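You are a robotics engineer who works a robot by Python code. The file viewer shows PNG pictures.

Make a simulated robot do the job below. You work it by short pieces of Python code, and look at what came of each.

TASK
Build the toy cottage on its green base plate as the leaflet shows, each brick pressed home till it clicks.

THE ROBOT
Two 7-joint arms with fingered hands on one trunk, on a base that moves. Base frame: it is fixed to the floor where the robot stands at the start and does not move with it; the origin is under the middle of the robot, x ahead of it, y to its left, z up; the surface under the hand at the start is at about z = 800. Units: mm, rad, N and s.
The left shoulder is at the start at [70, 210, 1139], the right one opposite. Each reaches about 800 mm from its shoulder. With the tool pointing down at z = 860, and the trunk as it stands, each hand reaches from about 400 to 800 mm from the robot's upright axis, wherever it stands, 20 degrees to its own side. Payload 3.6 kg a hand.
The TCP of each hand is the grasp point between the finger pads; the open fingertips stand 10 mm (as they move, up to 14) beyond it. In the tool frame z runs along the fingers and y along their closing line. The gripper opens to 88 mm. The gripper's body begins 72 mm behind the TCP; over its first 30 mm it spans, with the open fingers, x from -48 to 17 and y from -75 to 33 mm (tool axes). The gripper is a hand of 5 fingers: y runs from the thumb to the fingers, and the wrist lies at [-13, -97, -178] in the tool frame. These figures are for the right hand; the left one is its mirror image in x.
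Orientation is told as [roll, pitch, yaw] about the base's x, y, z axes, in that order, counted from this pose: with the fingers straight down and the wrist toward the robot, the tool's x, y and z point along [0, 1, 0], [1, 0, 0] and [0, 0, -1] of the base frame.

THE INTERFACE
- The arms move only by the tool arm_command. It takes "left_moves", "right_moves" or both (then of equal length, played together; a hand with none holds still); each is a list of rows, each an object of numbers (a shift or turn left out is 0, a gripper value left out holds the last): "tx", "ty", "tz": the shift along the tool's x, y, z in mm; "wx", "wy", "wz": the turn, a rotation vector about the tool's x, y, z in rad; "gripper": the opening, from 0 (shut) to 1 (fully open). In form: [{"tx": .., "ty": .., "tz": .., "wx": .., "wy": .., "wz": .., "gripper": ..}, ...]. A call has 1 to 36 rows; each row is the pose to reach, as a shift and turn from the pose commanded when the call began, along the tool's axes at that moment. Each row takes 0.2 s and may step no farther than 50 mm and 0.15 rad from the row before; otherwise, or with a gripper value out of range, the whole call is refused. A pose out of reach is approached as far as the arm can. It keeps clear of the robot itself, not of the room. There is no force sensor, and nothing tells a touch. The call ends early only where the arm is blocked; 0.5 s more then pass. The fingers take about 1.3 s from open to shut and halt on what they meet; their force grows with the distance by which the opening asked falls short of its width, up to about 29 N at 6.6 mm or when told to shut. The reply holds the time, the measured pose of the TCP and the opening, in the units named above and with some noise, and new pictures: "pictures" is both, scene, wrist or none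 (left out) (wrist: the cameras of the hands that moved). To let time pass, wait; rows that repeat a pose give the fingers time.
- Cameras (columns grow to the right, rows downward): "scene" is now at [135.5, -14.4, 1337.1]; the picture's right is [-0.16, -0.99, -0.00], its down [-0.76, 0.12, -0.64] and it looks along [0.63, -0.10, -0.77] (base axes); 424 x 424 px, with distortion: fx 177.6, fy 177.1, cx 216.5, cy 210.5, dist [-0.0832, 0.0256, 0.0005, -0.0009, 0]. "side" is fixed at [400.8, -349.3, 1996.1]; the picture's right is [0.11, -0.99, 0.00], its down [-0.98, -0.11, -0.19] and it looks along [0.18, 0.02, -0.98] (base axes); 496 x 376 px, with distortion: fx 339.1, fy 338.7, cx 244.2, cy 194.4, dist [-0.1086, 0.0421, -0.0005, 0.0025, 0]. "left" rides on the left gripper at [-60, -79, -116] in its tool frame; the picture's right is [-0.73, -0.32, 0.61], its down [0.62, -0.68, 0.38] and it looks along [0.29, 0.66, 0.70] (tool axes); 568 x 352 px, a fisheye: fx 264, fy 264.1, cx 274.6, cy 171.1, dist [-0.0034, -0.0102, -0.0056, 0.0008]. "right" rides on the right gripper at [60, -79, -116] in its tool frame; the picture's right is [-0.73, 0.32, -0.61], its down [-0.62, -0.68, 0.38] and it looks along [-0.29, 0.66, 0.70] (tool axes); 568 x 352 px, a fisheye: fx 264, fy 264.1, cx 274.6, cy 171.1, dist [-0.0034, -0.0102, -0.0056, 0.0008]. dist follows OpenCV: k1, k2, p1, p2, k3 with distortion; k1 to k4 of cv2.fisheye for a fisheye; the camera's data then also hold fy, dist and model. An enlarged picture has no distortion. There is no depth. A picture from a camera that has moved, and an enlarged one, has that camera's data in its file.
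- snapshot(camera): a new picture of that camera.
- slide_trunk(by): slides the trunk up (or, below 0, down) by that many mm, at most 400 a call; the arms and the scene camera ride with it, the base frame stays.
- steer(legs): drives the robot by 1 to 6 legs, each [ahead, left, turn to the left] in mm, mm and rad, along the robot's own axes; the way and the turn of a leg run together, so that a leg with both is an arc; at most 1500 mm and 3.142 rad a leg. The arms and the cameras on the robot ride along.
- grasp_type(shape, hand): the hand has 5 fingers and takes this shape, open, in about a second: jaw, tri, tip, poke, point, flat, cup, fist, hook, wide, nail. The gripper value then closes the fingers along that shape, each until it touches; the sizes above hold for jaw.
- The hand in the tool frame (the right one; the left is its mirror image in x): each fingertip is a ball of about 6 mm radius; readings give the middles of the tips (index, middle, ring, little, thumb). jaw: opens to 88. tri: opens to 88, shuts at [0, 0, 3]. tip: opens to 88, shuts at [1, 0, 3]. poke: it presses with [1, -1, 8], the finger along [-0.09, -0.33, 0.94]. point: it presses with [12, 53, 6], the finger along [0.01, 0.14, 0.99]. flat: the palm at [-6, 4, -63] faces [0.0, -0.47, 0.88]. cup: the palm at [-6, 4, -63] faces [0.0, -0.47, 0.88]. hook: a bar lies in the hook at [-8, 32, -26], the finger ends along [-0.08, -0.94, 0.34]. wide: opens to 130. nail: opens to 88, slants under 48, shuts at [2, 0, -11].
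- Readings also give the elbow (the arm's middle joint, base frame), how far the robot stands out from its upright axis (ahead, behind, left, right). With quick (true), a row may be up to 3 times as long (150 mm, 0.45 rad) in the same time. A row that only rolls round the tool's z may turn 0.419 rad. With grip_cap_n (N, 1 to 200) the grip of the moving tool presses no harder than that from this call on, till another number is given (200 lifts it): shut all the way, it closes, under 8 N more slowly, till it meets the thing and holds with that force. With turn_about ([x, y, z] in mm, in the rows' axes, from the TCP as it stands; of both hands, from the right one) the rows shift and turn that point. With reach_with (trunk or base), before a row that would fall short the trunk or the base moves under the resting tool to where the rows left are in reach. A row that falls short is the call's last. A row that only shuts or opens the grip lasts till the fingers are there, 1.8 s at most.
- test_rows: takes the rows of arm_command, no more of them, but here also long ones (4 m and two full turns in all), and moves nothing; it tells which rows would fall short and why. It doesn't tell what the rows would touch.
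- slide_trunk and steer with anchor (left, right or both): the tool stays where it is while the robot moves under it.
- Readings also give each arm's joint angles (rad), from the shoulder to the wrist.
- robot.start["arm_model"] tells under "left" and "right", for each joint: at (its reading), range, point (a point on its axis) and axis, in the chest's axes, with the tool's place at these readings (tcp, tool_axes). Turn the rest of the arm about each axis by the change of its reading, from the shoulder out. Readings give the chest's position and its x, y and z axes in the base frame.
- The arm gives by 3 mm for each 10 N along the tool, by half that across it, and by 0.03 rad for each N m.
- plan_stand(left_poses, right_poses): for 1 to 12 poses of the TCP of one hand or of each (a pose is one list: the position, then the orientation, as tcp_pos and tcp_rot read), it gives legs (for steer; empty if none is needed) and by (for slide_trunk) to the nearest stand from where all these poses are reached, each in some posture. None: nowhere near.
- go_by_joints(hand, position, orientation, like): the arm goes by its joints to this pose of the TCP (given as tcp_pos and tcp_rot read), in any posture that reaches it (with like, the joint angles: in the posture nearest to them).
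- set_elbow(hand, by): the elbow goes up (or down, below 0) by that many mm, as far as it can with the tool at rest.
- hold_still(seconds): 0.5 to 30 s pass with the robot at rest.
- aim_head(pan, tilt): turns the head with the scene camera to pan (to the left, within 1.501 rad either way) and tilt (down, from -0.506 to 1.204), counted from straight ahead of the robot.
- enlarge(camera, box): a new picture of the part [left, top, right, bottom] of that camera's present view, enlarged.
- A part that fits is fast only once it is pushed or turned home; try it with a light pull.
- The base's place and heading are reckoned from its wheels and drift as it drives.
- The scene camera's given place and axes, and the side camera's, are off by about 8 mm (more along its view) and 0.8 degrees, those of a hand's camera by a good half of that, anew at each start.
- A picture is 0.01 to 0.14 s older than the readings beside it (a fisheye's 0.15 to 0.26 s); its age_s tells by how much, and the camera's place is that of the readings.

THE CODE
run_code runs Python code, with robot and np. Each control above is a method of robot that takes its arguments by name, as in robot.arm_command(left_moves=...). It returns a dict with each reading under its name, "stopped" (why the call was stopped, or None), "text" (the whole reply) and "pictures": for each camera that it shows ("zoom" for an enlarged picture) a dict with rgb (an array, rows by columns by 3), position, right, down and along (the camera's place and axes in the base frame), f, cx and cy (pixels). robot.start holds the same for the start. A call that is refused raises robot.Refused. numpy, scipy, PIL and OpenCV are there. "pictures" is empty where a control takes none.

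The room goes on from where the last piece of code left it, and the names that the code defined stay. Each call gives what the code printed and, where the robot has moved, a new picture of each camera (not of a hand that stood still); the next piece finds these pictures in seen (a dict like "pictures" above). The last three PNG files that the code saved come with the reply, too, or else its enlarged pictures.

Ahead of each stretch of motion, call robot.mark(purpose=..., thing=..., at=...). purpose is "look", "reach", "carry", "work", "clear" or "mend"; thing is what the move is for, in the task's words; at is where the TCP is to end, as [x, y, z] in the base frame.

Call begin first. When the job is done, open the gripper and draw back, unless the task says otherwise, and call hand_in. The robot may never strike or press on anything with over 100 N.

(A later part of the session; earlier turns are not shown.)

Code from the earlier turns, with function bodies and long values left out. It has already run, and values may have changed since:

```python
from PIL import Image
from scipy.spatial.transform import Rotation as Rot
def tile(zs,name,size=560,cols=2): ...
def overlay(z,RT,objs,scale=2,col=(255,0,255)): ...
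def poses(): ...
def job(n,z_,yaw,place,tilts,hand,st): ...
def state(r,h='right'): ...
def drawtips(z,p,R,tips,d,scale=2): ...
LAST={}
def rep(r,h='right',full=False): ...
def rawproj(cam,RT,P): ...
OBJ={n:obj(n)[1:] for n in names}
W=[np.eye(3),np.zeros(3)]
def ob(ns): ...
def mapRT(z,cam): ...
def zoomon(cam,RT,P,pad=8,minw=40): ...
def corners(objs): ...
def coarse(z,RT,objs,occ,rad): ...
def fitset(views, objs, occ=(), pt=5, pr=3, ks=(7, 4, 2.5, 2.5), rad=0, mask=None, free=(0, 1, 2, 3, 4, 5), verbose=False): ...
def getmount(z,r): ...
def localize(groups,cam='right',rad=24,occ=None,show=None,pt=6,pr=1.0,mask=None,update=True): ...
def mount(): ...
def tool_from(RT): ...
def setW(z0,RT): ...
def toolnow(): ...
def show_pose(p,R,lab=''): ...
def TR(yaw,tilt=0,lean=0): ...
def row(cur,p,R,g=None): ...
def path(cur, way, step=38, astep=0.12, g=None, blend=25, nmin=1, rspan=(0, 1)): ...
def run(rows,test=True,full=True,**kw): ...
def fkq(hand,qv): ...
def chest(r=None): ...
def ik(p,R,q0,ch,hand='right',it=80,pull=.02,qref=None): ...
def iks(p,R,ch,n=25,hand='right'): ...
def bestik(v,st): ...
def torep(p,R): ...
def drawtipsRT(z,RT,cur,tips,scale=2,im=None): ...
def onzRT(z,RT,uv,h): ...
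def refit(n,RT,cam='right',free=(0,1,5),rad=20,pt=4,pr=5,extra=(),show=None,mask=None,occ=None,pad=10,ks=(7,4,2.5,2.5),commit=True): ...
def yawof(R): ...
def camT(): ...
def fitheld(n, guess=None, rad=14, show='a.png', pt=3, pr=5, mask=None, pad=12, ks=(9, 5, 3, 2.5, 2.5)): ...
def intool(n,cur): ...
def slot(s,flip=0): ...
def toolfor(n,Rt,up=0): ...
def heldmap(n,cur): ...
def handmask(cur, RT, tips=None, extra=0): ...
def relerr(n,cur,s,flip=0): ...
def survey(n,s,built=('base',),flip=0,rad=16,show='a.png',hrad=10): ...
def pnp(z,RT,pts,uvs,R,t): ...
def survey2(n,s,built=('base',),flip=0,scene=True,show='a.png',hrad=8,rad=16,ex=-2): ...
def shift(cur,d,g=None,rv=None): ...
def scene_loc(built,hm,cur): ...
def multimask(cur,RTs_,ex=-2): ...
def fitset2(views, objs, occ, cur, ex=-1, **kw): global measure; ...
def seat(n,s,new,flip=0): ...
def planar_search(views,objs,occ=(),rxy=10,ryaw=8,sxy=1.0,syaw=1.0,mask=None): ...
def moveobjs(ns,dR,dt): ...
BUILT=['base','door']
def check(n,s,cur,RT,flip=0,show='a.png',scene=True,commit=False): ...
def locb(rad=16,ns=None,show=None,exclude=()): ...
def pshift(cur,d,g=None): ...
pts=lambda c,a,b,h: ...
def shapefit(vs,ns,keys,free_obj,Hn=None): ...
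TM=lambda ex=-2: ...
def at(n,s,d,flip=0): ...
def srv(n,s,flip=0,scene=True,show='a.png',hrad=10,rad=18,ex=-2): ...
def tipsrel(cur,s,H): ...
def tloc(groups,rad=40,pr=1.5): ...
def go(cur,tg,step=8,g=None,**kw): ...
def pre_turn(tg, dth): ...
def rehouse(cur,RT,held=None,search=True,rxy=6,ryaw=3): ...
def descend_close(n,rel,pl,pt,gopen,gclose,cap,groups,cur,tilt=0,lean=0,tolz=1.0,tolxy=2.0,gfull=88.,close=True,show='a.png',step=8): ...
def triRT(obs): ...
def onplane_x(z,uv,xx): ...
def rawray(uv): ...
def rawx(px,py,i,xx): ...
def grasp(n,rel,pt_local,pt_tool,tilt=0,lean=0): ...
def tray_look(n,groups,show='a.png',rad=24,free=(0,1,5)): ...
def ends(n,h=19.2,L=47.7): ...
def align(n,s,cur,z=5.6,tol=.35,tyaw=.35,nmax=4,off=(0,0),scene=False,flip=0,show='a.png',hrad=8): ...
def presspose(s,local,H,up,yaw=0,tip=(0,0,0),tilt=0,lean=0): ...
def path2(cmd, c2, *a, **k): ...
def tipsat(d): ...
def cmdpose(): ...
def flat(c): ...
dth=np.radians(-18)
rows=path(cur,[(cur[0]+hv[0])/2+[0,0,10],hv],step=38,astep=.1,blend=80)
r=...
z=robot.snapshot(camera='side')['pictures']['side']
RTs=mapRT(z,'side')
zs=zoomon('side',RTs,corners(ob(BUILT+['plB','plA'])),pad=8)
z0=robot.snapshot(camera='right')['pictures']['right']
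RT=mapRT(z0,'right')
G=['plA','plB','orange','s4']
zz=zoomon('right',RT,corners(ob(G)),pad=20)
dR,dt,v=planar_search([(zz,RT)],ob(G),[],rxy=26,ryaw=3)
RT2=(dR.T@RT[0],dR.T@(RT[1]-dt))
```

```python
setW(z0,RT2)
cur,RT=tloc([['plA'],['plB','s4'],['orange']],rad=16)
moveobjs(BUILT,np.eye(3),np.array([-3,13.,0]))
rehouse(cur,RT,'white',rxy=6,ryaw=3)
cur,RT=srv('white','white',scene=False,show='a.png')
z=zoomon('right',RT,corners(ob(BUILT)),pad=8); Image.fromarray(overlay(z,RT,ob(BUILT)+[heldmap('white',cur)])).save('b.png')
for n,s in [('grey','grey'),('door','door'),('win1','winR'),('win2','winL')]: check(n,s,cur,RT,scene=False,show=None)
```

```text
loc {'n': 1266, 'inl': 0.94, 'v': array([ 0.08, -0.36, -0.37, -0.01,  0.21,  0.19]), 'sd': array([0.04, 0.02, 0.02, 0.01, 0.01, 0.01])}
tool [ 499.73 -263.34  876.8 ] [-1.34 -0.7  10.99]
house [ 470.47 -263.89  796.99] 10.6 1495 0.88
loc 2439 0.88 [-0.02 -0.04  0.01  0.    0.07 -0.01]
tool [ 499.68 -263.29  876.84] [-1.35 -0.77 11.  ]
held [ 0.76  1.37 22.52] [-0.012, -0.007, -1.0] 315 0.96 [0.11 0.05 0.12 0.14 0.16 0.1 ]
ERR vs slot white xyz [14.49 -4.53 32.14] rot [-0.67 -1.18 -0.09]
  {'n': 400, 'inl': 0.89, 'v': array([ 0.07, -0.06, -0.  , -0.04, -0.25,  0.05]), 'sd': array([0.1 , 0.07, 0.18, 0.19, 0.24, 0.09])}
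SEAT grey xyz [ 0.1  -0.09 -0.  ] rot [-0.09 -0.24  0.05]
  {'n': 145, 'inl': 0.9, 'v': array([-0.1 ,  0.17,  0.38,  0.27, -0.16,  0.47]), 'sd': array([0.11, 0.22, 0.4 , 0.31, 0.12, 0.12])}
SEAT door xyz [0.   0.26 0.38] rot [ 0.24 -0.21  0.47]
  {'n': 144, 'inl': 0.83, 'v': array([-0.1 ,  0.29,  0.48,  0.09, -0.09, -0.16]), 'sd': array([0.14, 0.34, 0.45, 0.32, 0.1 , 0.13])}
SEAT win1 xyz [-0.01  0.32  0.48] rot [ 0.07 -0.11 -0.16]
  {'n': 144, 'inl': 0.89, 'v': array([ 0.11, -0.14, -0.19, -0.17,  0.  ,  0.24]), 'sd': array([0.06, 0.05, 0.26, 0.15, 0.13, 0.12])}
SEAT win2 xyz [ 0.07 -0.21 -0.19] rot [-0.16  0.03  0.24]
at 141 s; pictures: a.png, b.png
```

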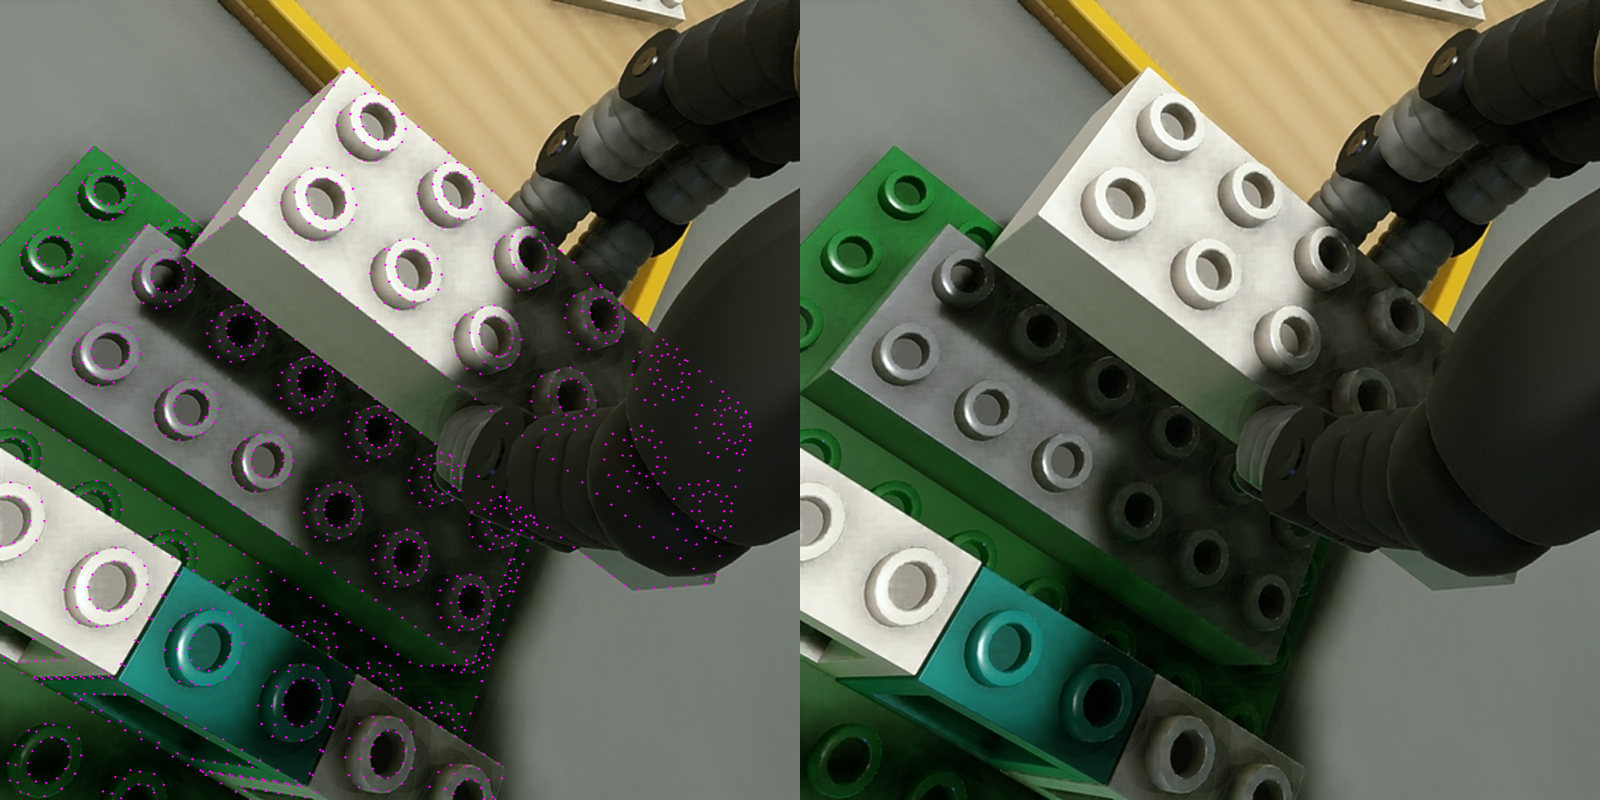

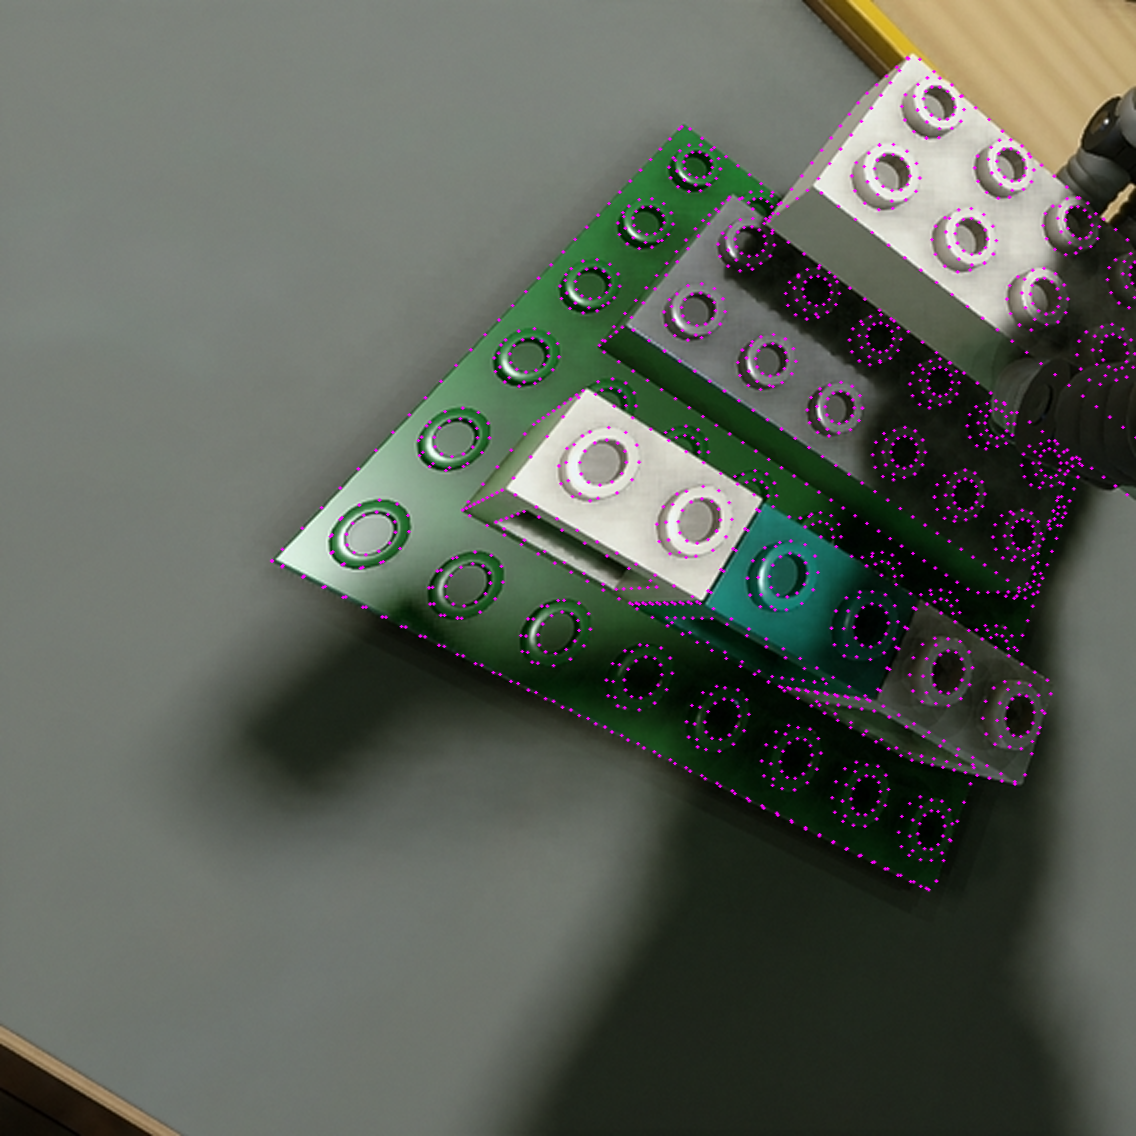

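```python
tg=at('white','white',(0.5,0,8)); rows=path(cur,[tg[0]+[0,0,12],tg],step=10,astep=.06,blend=10); rows+=rows[-1:]
r=run(rows,test=False,full=False)
cur,RT=srv('white','white',scene=True,show='a.png')
```

```text
t 142.2 stop None pos [480.0, -272.0, 851.8] rot [-0.97  0.4   9.68] open 27.1
loc 1131 0.56 [ 0.22  7.81  0.34  2.12 -0.81  1.23]
tool [ 486.06 -269.13  852.83] [-2.8   1.61  9.59]
scene 2031 0.54
held [ 0.74  1.31 22.45] [-0.01, -0.007, -1.0] 558 0.78 [0.08 0.04 0.1  0.13 0.16 0.09]
ERR vs slot white xyz [-0.97 -8.38  8.15] rot [-2.2   1.19 -1.51]
at 142 s; pictures: scene, right, side, a.png
```

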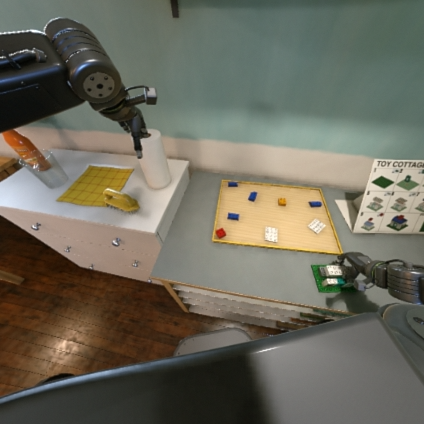

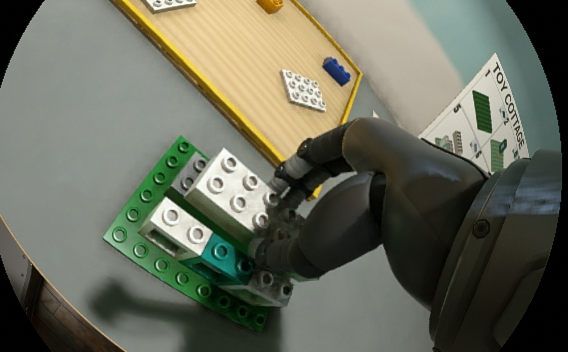

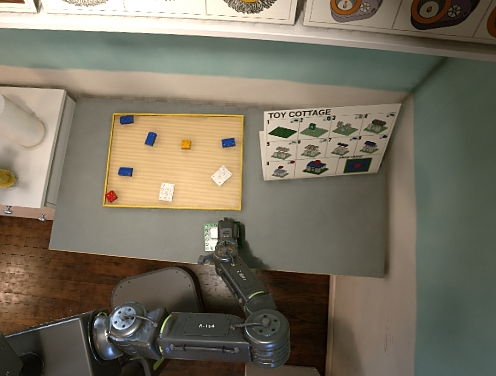

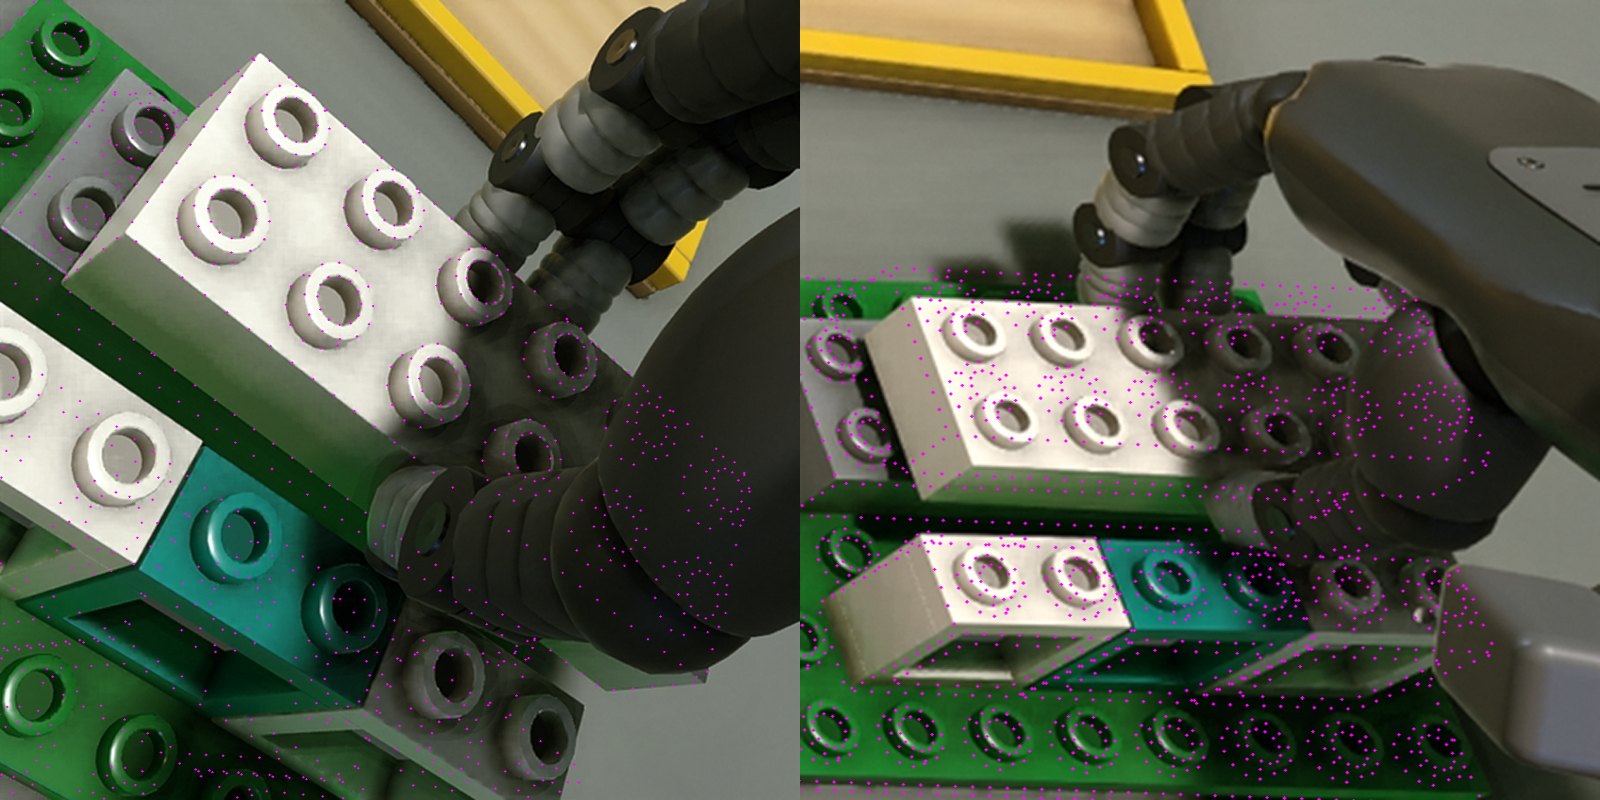

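```python
print(LAST['r']['robot x, y, heading'],LAST['r']['chest position'])
def wideloc(ns,held=None,rxy=18,ryaw=3,sxy=1.5,resetW=None):
    z0=robot.snapshot(camera='right')['pictures']['right']; RT=mapRT(z0,'right'); c=tool_from(RT)
    zz=zoomon('right',RT,corners(ob(ns)),pad=25)
    dR,dt,v=planar_search([(zz,RT)],ob(ns),[heldmap(held,c)] if held else [],rxy=rxy,ryaw=ryaw,sxy=sxy,mask=handmask(c,RT)); print('search',v)
    RT2=(dR.T@RT[0],dR.T@(RT[1]-dt)); setW(z0,RT2); show_pose(*tool_from(RT2),'tool'); return zz,RT2
W[0]=np.eye(3); W[1]=np.array([0,0,0.]); c=toolnow(); show_pose(*c,'raw tool')
zz,RT=wideloc(['plB','s4','orange'])
cur,RT=tloc([['plB','s4'],['orange']],rad=16)
Image.fromarray(overlay(zoomon('right',RT,corners(ob(BUILT+['plB','s4','orange']))),RT,ob(list(OBJ)))).save('a.png')
```

```text
[69.6, 59.9, 0.384] [68.8, 57.8, 1201.3]
raw tool [ 478.36 -272.37  854.34] [-0.9   0.59  9.53]
search (np.float64(-7.5), np.float64(0.0), np.float64(0.0))
tool [ 485.86 -272.37  854.34] [-0.9   0.59  9.53]
loc {'n': 738, 'inl': 0.93, 'v': array([ 7.39,  0.27, -3.88, -0.03,  0.32,  0.1 ]), 'sd': array([0.17, 0.03, 0.07, 0.02, 0.03, 0.02])}
tool [ 478.06 -272.19  856.6 ] [-0.92  0.27  9.43]
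at 142 s; pictures: a.png
```

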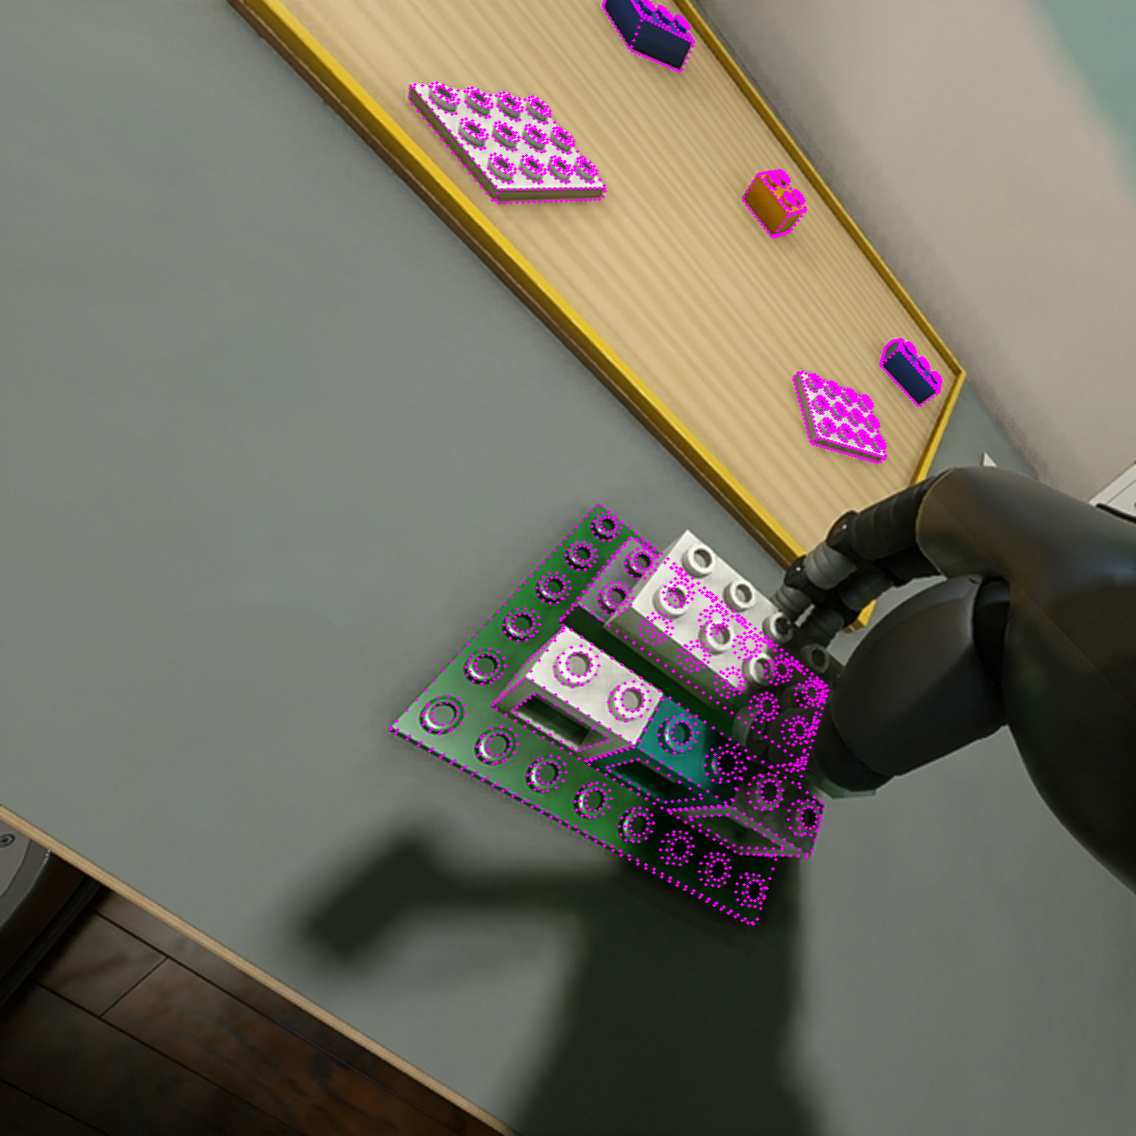

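```python
rehouse(cur,RT,'white',search=False)
cur,RT=srv('white','white',scene=True,show='a.png')
```

```text
house [ 470.17 -263.82  796.99] 10.58 1028 0.89
loc 1519 0.9 [-0.09 -0.03  0.31 -0.    0.09 -0.01]
tool [ 478.09 -272.16  856.32] [-0.93  0.18  9.44]
scene 2077 0.9
held [ 0.83  1.08 22.27] [-0.011, -0.003, -1.0] 644 0.7 [0.08 0.04 0.09 0.12 0.16 0.08]
ERR vs slot white xyz [-8.72 -9.21 11.84] rot [-0.28 -0.01 -1.66]
at 142 s; pictures: a.png
```

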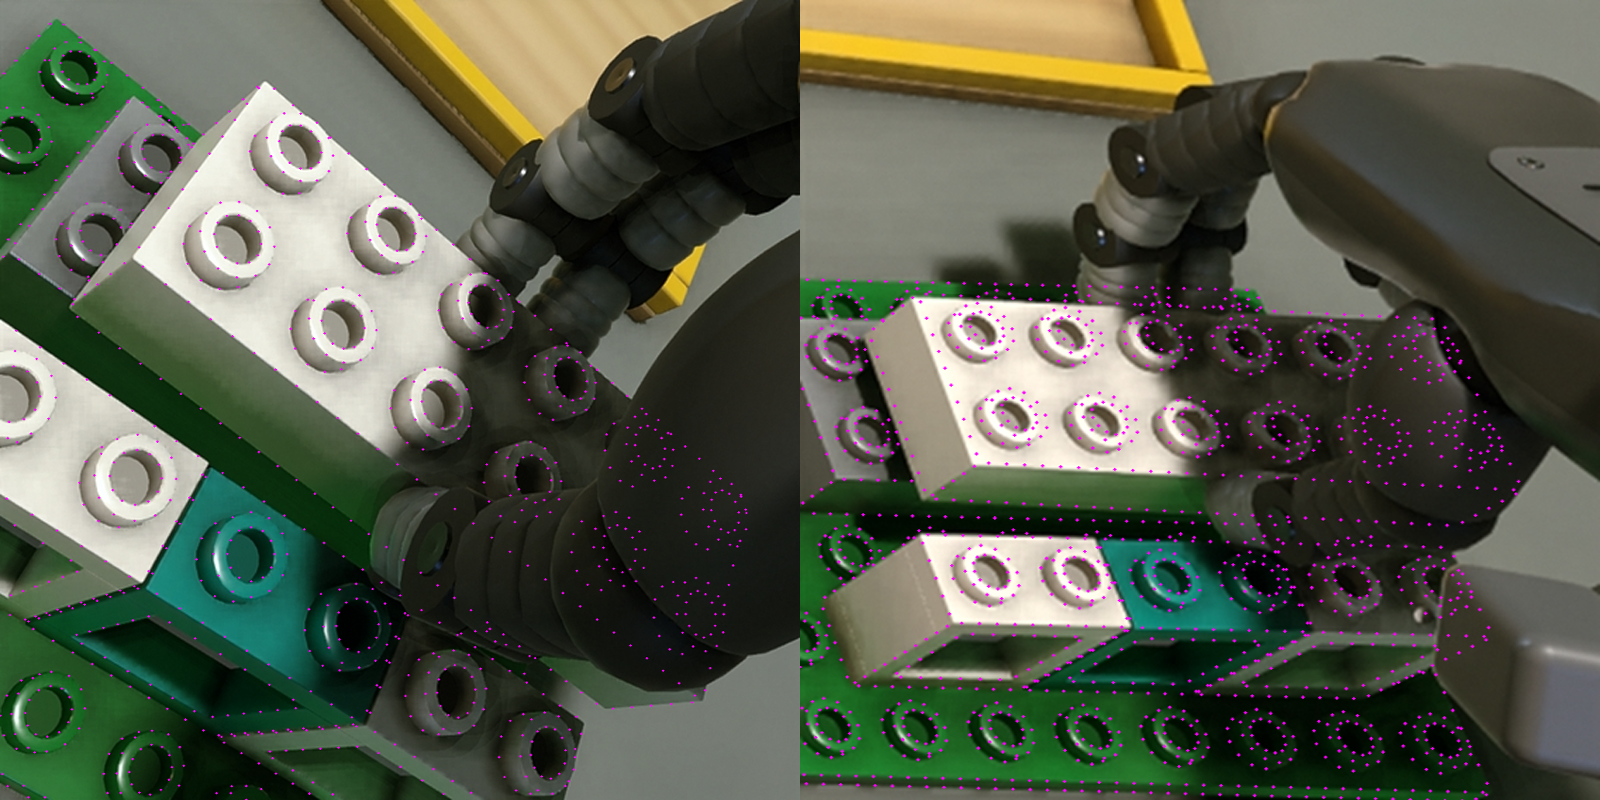

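```python
tg=at('white','white',(0,0,7)); rows=path(cur,[tg[0]+[0,0,4],tg],step=6,astep=.06,blend=4); rows+=rows[-1:]
r=run(rows,test=False,full=False)
cur,RT=srv('white','white',scene=True,show='a.png')
```

```text
t 143.6 stop None pos [485.8, -260.8, 847.6] rot [-0.29  0.74 11.46] open 27.1
loc 1460 0.87 [-0.57  1.28  2.64  0.03 -0.22 -0.04]
tool [ 485.13 -261.83  848.9 ] [-0.36  0.65 11.22]
scene 1964 0.88
held [ 0.71  1.44 22.76] [-0.01, -0.006, -1.0] 672 0.81 [0.07 0.04 0.09 0.12 0.15 0.08]
ERR vs slot white xyz [ 0.26 -0.2   3.93] rot [0.21 0.32 0.1 ]
at 144 s; pictures: scene, right, side, a.png
```

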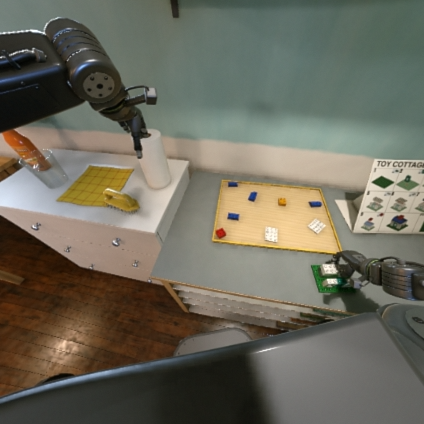

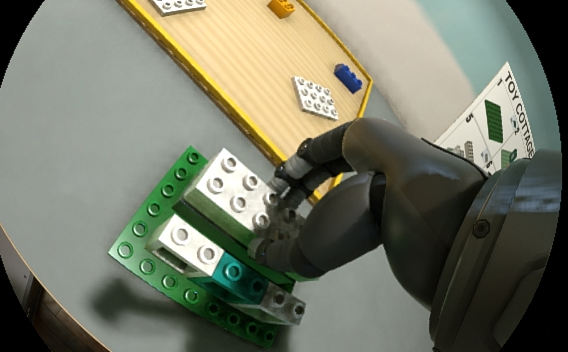

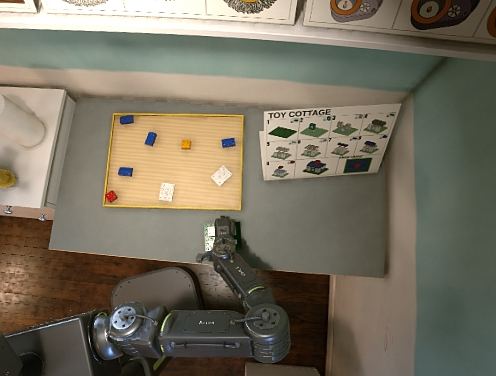

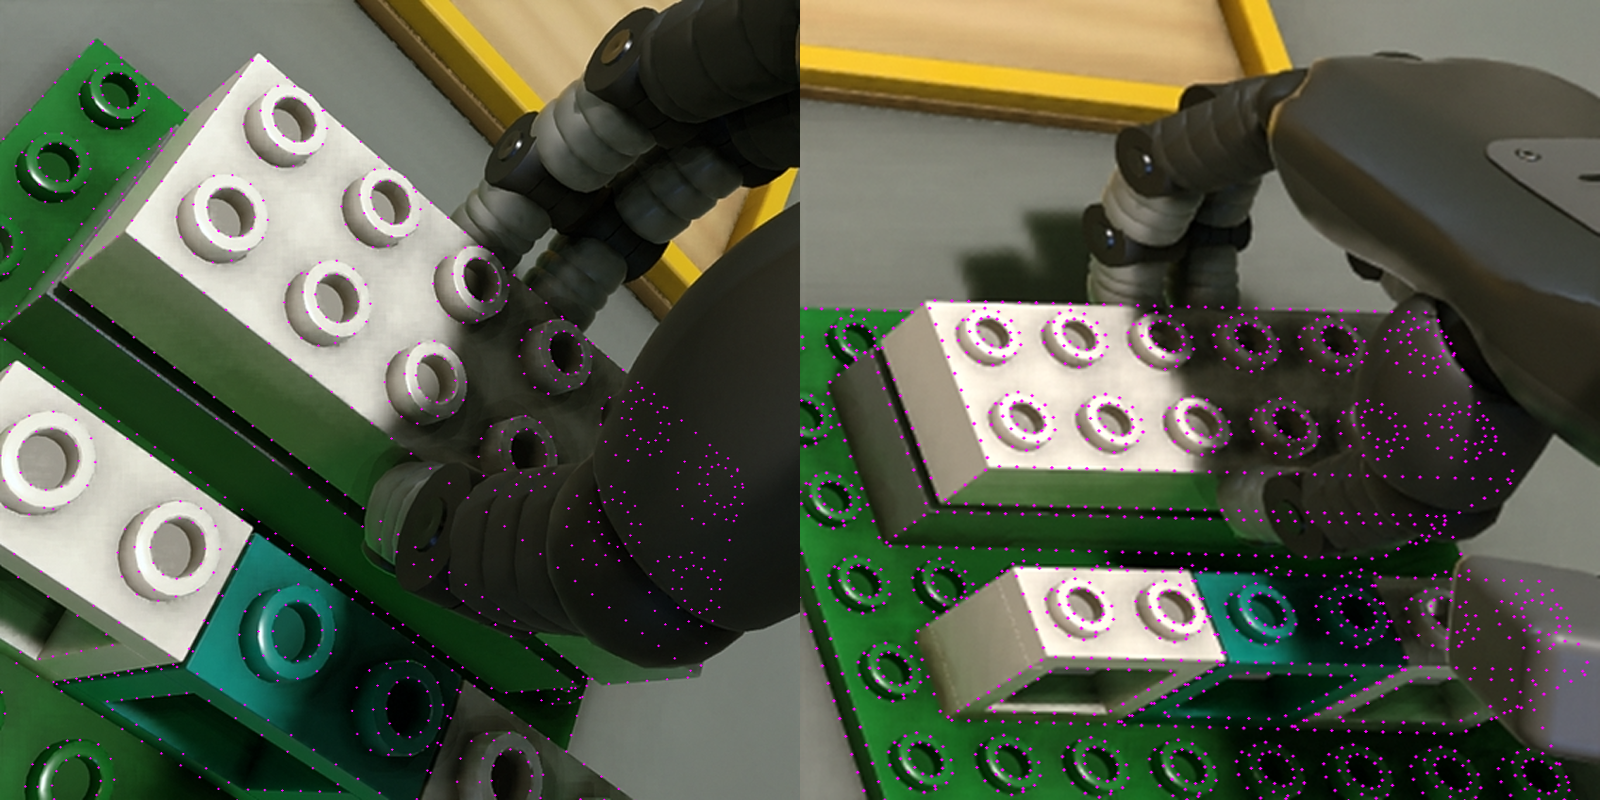

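```python
r=run([pshift(cur,[-.2,.15,-1.5]),pshift(cur,[-.2,.15,-3]),pshift(cur,[-.2,.15,-3])],test=False,full=False)
cur,RT=srv('white','white',scene=True,show='a.png')
```

```text
t 144.5 stop None pos [484.3, -259.8, 847.8] rot [-0.4   0.46 11.4 ] open 28.3
loc 1460 0.86 [ 0.18 -0.56  0.92  0.06 -0.03  0.05]
tool [ 484.77 -261.49  847.65] [-0.39  0.53 11.27]
scene 1887 0.87
held [ 0.56  1.45 21.8 ] [-0.006, -0.006, -1.0] 673 0.96 [0.06 0.04 0.08 0.1  0.14 0.07]
ERR vs slot white xyz [0.02 0.03 3.64] rot [-0.02  0.2   0.09]
at 144 s; pictures: scene, side, a.png
```

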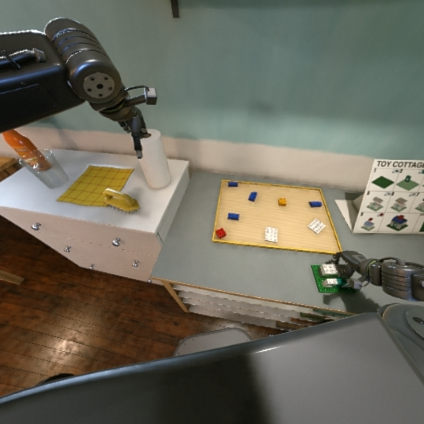

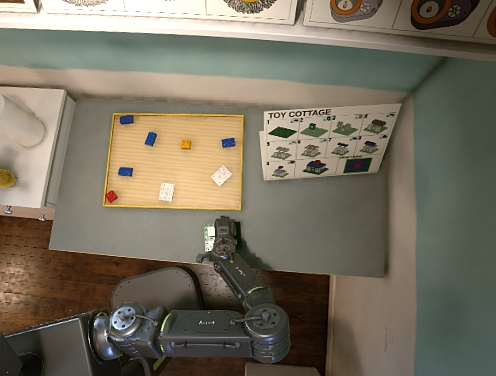

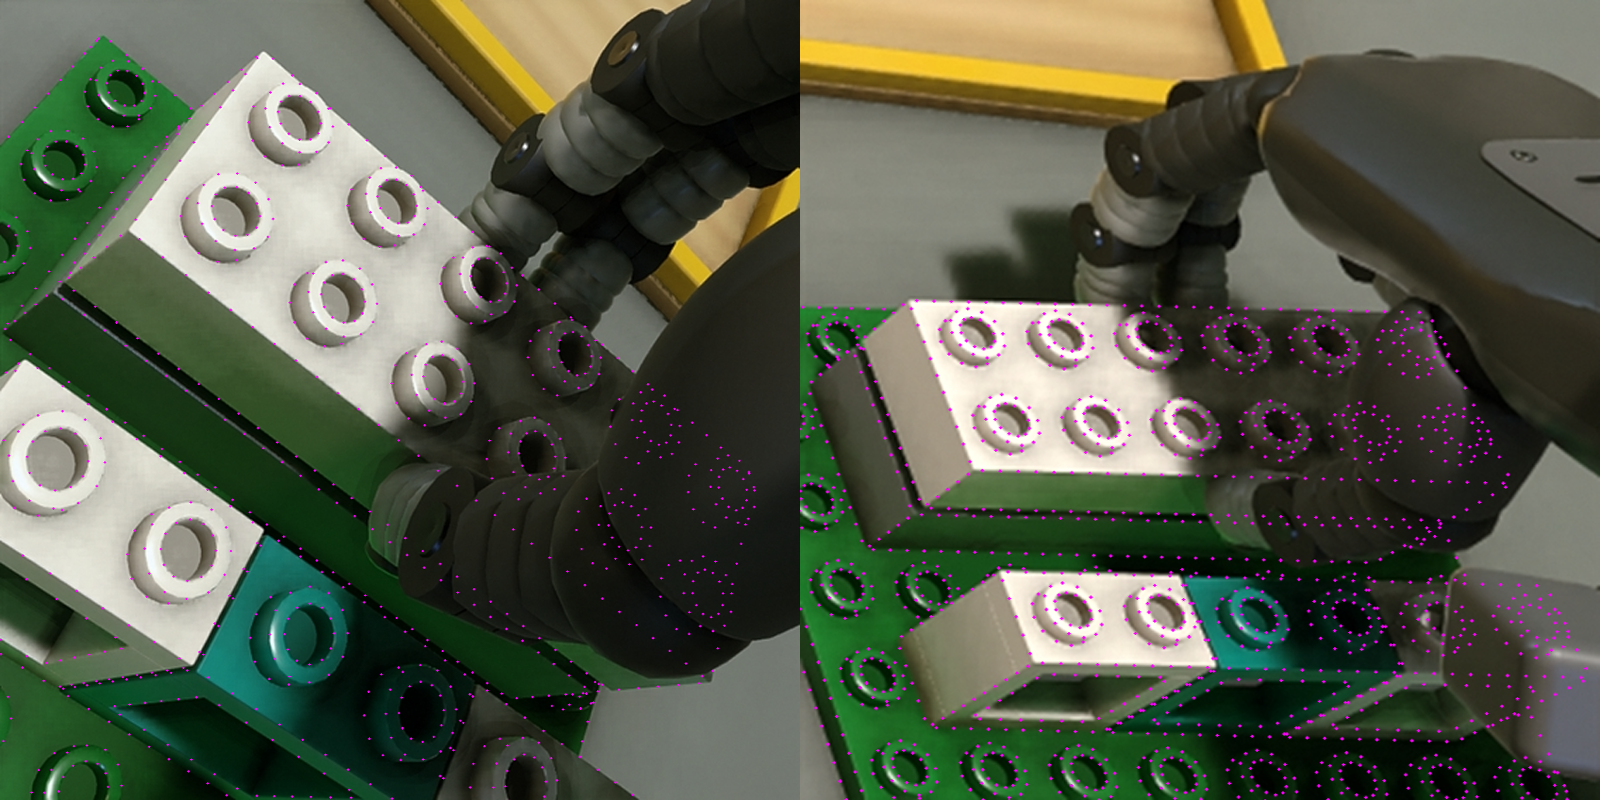

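```python
OBJ['white']=heldmap('white',cur)[1:]; BUILT.append('white')
robot.mark(purpose='work',thing='white 2x6 brick',at=[round(float(v),1) for v in W[0].T@(presspose('white',(0,-32),19.2,8)[0]-W[1])])
g=36/88
rows=[pshift(cur,[0,0,1.2],g),pshift(cur,[0,0,1.2],g),pshift(cur,[0,0,1.2],g),pshift(cur,[0,0,8],g),pshift(cur,[0,0,18],g)]
r=run(rows,test=False,full=False)
cur,RT=locb(exclude=['white']); new=check('white','white',cur,RT,scene=False,show=None,commit=True)
tg=presspose('white',(0,-32),19.2,25,tip=(-.3,0.8,0))
rows=path(cur,[(cur[0]+tg[0])/2+[0,0,3],tg],step=12,g=(g,6/88,0,.8)); rows+=rows[-1:]
r=run(rows,test=False)
cur,RT=locb(exclude=['white']); new=check('white','white',cur,RT,scene=True,show='a.png',commit=True); tipsrel(cur,'white',19.2)
```

```text
t 146.0 stop None pos [483.8, -260.7, 861.1] rot [-0.34  0.8  11.4 ] open 36.2
loc {'n': 1051, 'inl': 0.89, 'v': array([ 2.21,  0.06, -0.17,  0.  ,  0.02,  0.04]), 'sd': array([0.03, 0.03, 0.09, 0.06, 0.05, 0.03])}
tool [ 485.05 -262.26  862.47] [-0.36  0.67 11.22]
  {'n': 350, 'inl': 0.95, 'v': array([ 0.08, -0.09, -0.19,  0.12, -0.21,  0.03]), 'sd': array([0.1 , 0.05, 0.13, 0.15, 0.16, 0.1 ])}
SEAT white xyz [ 0.13 -0.05  3.45] rot [ 0.06 -0.03  0.12]
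t 147.7 stop None pos [490.1, -290.2, 866.4] rot [-0.23 -0.11 10.94] open 9.3
 tips [[6.9, 8.2, 2.8], [-7.8, 8.8, 1.9], [-20.8, -6.6, -47.8], [-31.8, -6.6, -51.7], [-0.5, -8.3, 2.2]] 
 q [0.871, 2.046, -1.782, 2.215, 0.103, -0.302, 1.52] elbow [231.2, -408.5, 1271.8] base [69.6, 59.9, 0.384] chest [68.6, 57.9, 1201.3]
loc {'n': 1069, 'inl': 0.86, 'v': array([-2.12, -0.27, -0.34, -0.2 ,  0.05,  0.  ]), 'sd': array([0.03, 0.02, 0.09, 0.06, 0.06, 0.03])}
tool [ 490.16 -291.54  867.82] [-0.18 -0.16 10.73]
 scene 2153 0.9
  {'n': 869, 'inl': 0.96, 'v': array([-0.04, -0.03,  0.  , -0.07,  0.01, -0.05]), 'sd': array([0.04, 0.03, 0.06, 0.1 , 0.12, 0.05])}
SEAT white xyz [ 0.07 -0.09  3.45] rot [-0.01 -0.01  0.06]
tips rel. top [[6.8, -24.0, 23.6], [7.4, -38.7, 24.6], [-9.7, -31.4, 24.2]]
at 148 s; pictures: scene, right, side, a.png
```

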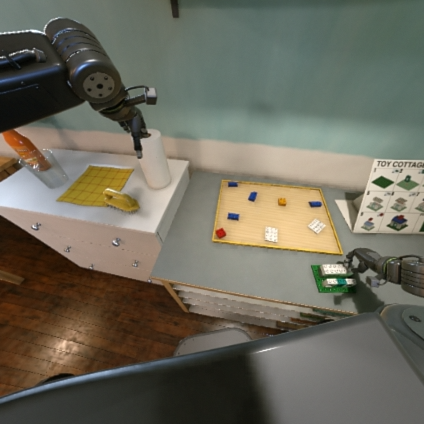

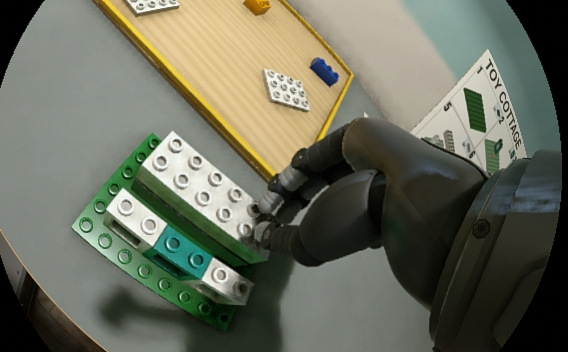

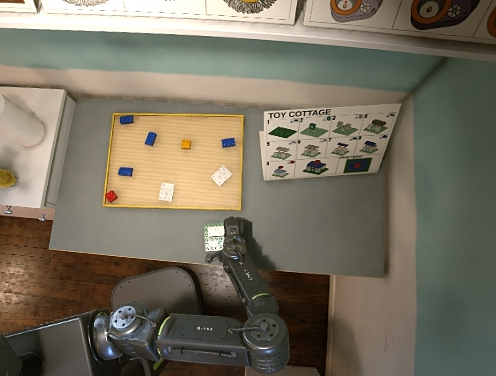

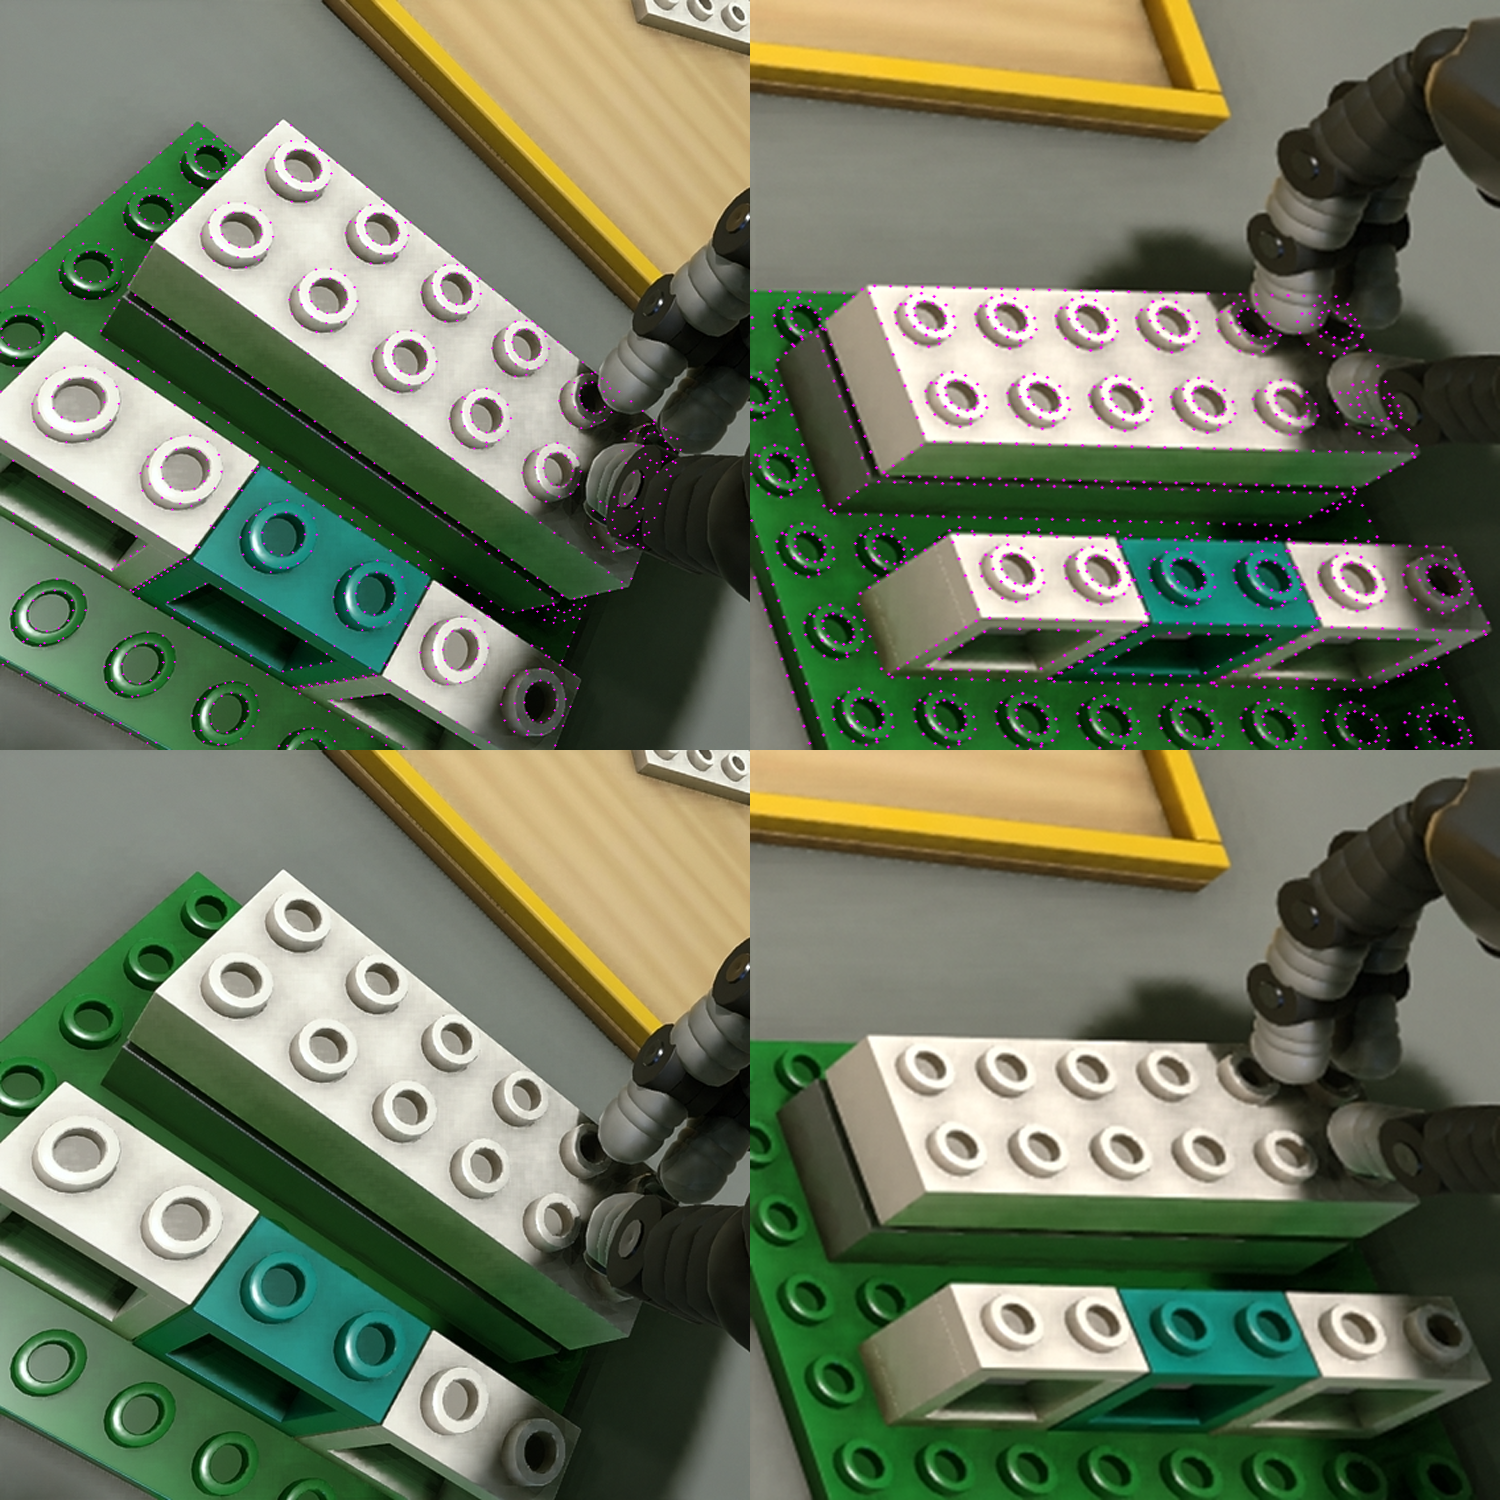

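```python
r=run([pshift(cur,[0,-.4,-z]) for z in (5,9,13,16.5,19.5,19.5)],test=False)
def recheck(n,s,scene=True,show='a.png',flip=0,H=19.2,starts=((0,0,0),)):
    global cur,RT
    cur,RT=locb(exclude=[n]); best=None; oth=[m for m in BUILT if m!=n]; Rs,ts=slot(s,flip); Rb=OBJ['base'][0]
    me=[(n,Rs,ts+[0,0,2])]; zh=zoomon('right',RT,corners(me),pad=14); vs=[(zh,RT)]
    if scene: RTs,zz,info=scene_loc(oth,[(n,)+tuple(OBJ[n])],cur); vs.append((zz,RTs))
    for z_,ax,ay in starts:
        R1=Rb@Rot.from_rotvec(np.radians([ax,ay,0])).as_matrix()@Rb.T@Rs; m=[(n,R1,ts+[0,0,z_])]
        dR,dt,info=fitset2(vs,m,ob(oth),cur,pt=2,pr=2.5,ks=(9,5,3,2.5,2.5)); new=(dR@R1,dR@m[0][2]+dt)
        print(' start',(z_,ax,ay),info['n'],info['inl'],end=' '); seat(n,s,new,flip)
        if best is None or info['inl']>best[0]: best=(info['inl'],new)
    OBJ[n]=best[1]
    if show: tile([overlay(z,R_,ob(BUILT)) for z,R_ in vs]+[z for z,_ in vs],show,750,cols=len(vs))
    tipsrel(cur,s,H)
recheck('white','white',starts=[(0,0,0),(1.8,2,0),(3.4,0,0)])
```

```text
t 149.5 stop None pos [492.8, -289.0, 857.9] rot [-0.06 -1.03 10.77] open 7.1
 tips [[6.7, 6.2, 2.4], [-7.1, 7.4, 1.6], [-20.8, -6.6, -47.8], [-29.4, -6.9, -51.8], [-0.8, -11.0, 3.2]] 
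 q [0.942, 2.016, -1.855, 2.18, 0.051, -0.302, 1.55] elbow [231.2, -415.7, 1255.6] base [69.6, 59.9, 0.384] chest [65.7, 60.5, 1200.4]
loc {'n': 1035, 'inl': 0.89, 'v': array([-0.19,  0.61, -0.4 ,  0.09, -0.04, -0.09]), 'sd': array([0.03, 0.03, 0.09, 0.06, 0.06, 0.03])}
tool [ 493.75 -290.82  859.13] [-0.1  -1.14 10.56]
 start (0, 0, 0) 728 0.53 SEAT white xyz [ 0.33 -0.37  0.44] rot [-0.62  0.76  0.07]
 start (1.8, 2, 0) 799 0.96 SEAT white xyz [0.01 0.01 2.21] rot [1.6  3.36 0.05]
 start (3.4, 0, 0) 797 0.96 SEAT white xyz [0.01 0.01 2.22] rot [1.59 3.36 0.05]
tips rel. top [[8.5, -24.2, 15.5], [9.7, -38.0, 16.3], [-8.7, -31.7, 14.3]]
at 150 s; pictures: scene, right, side, a.png
```

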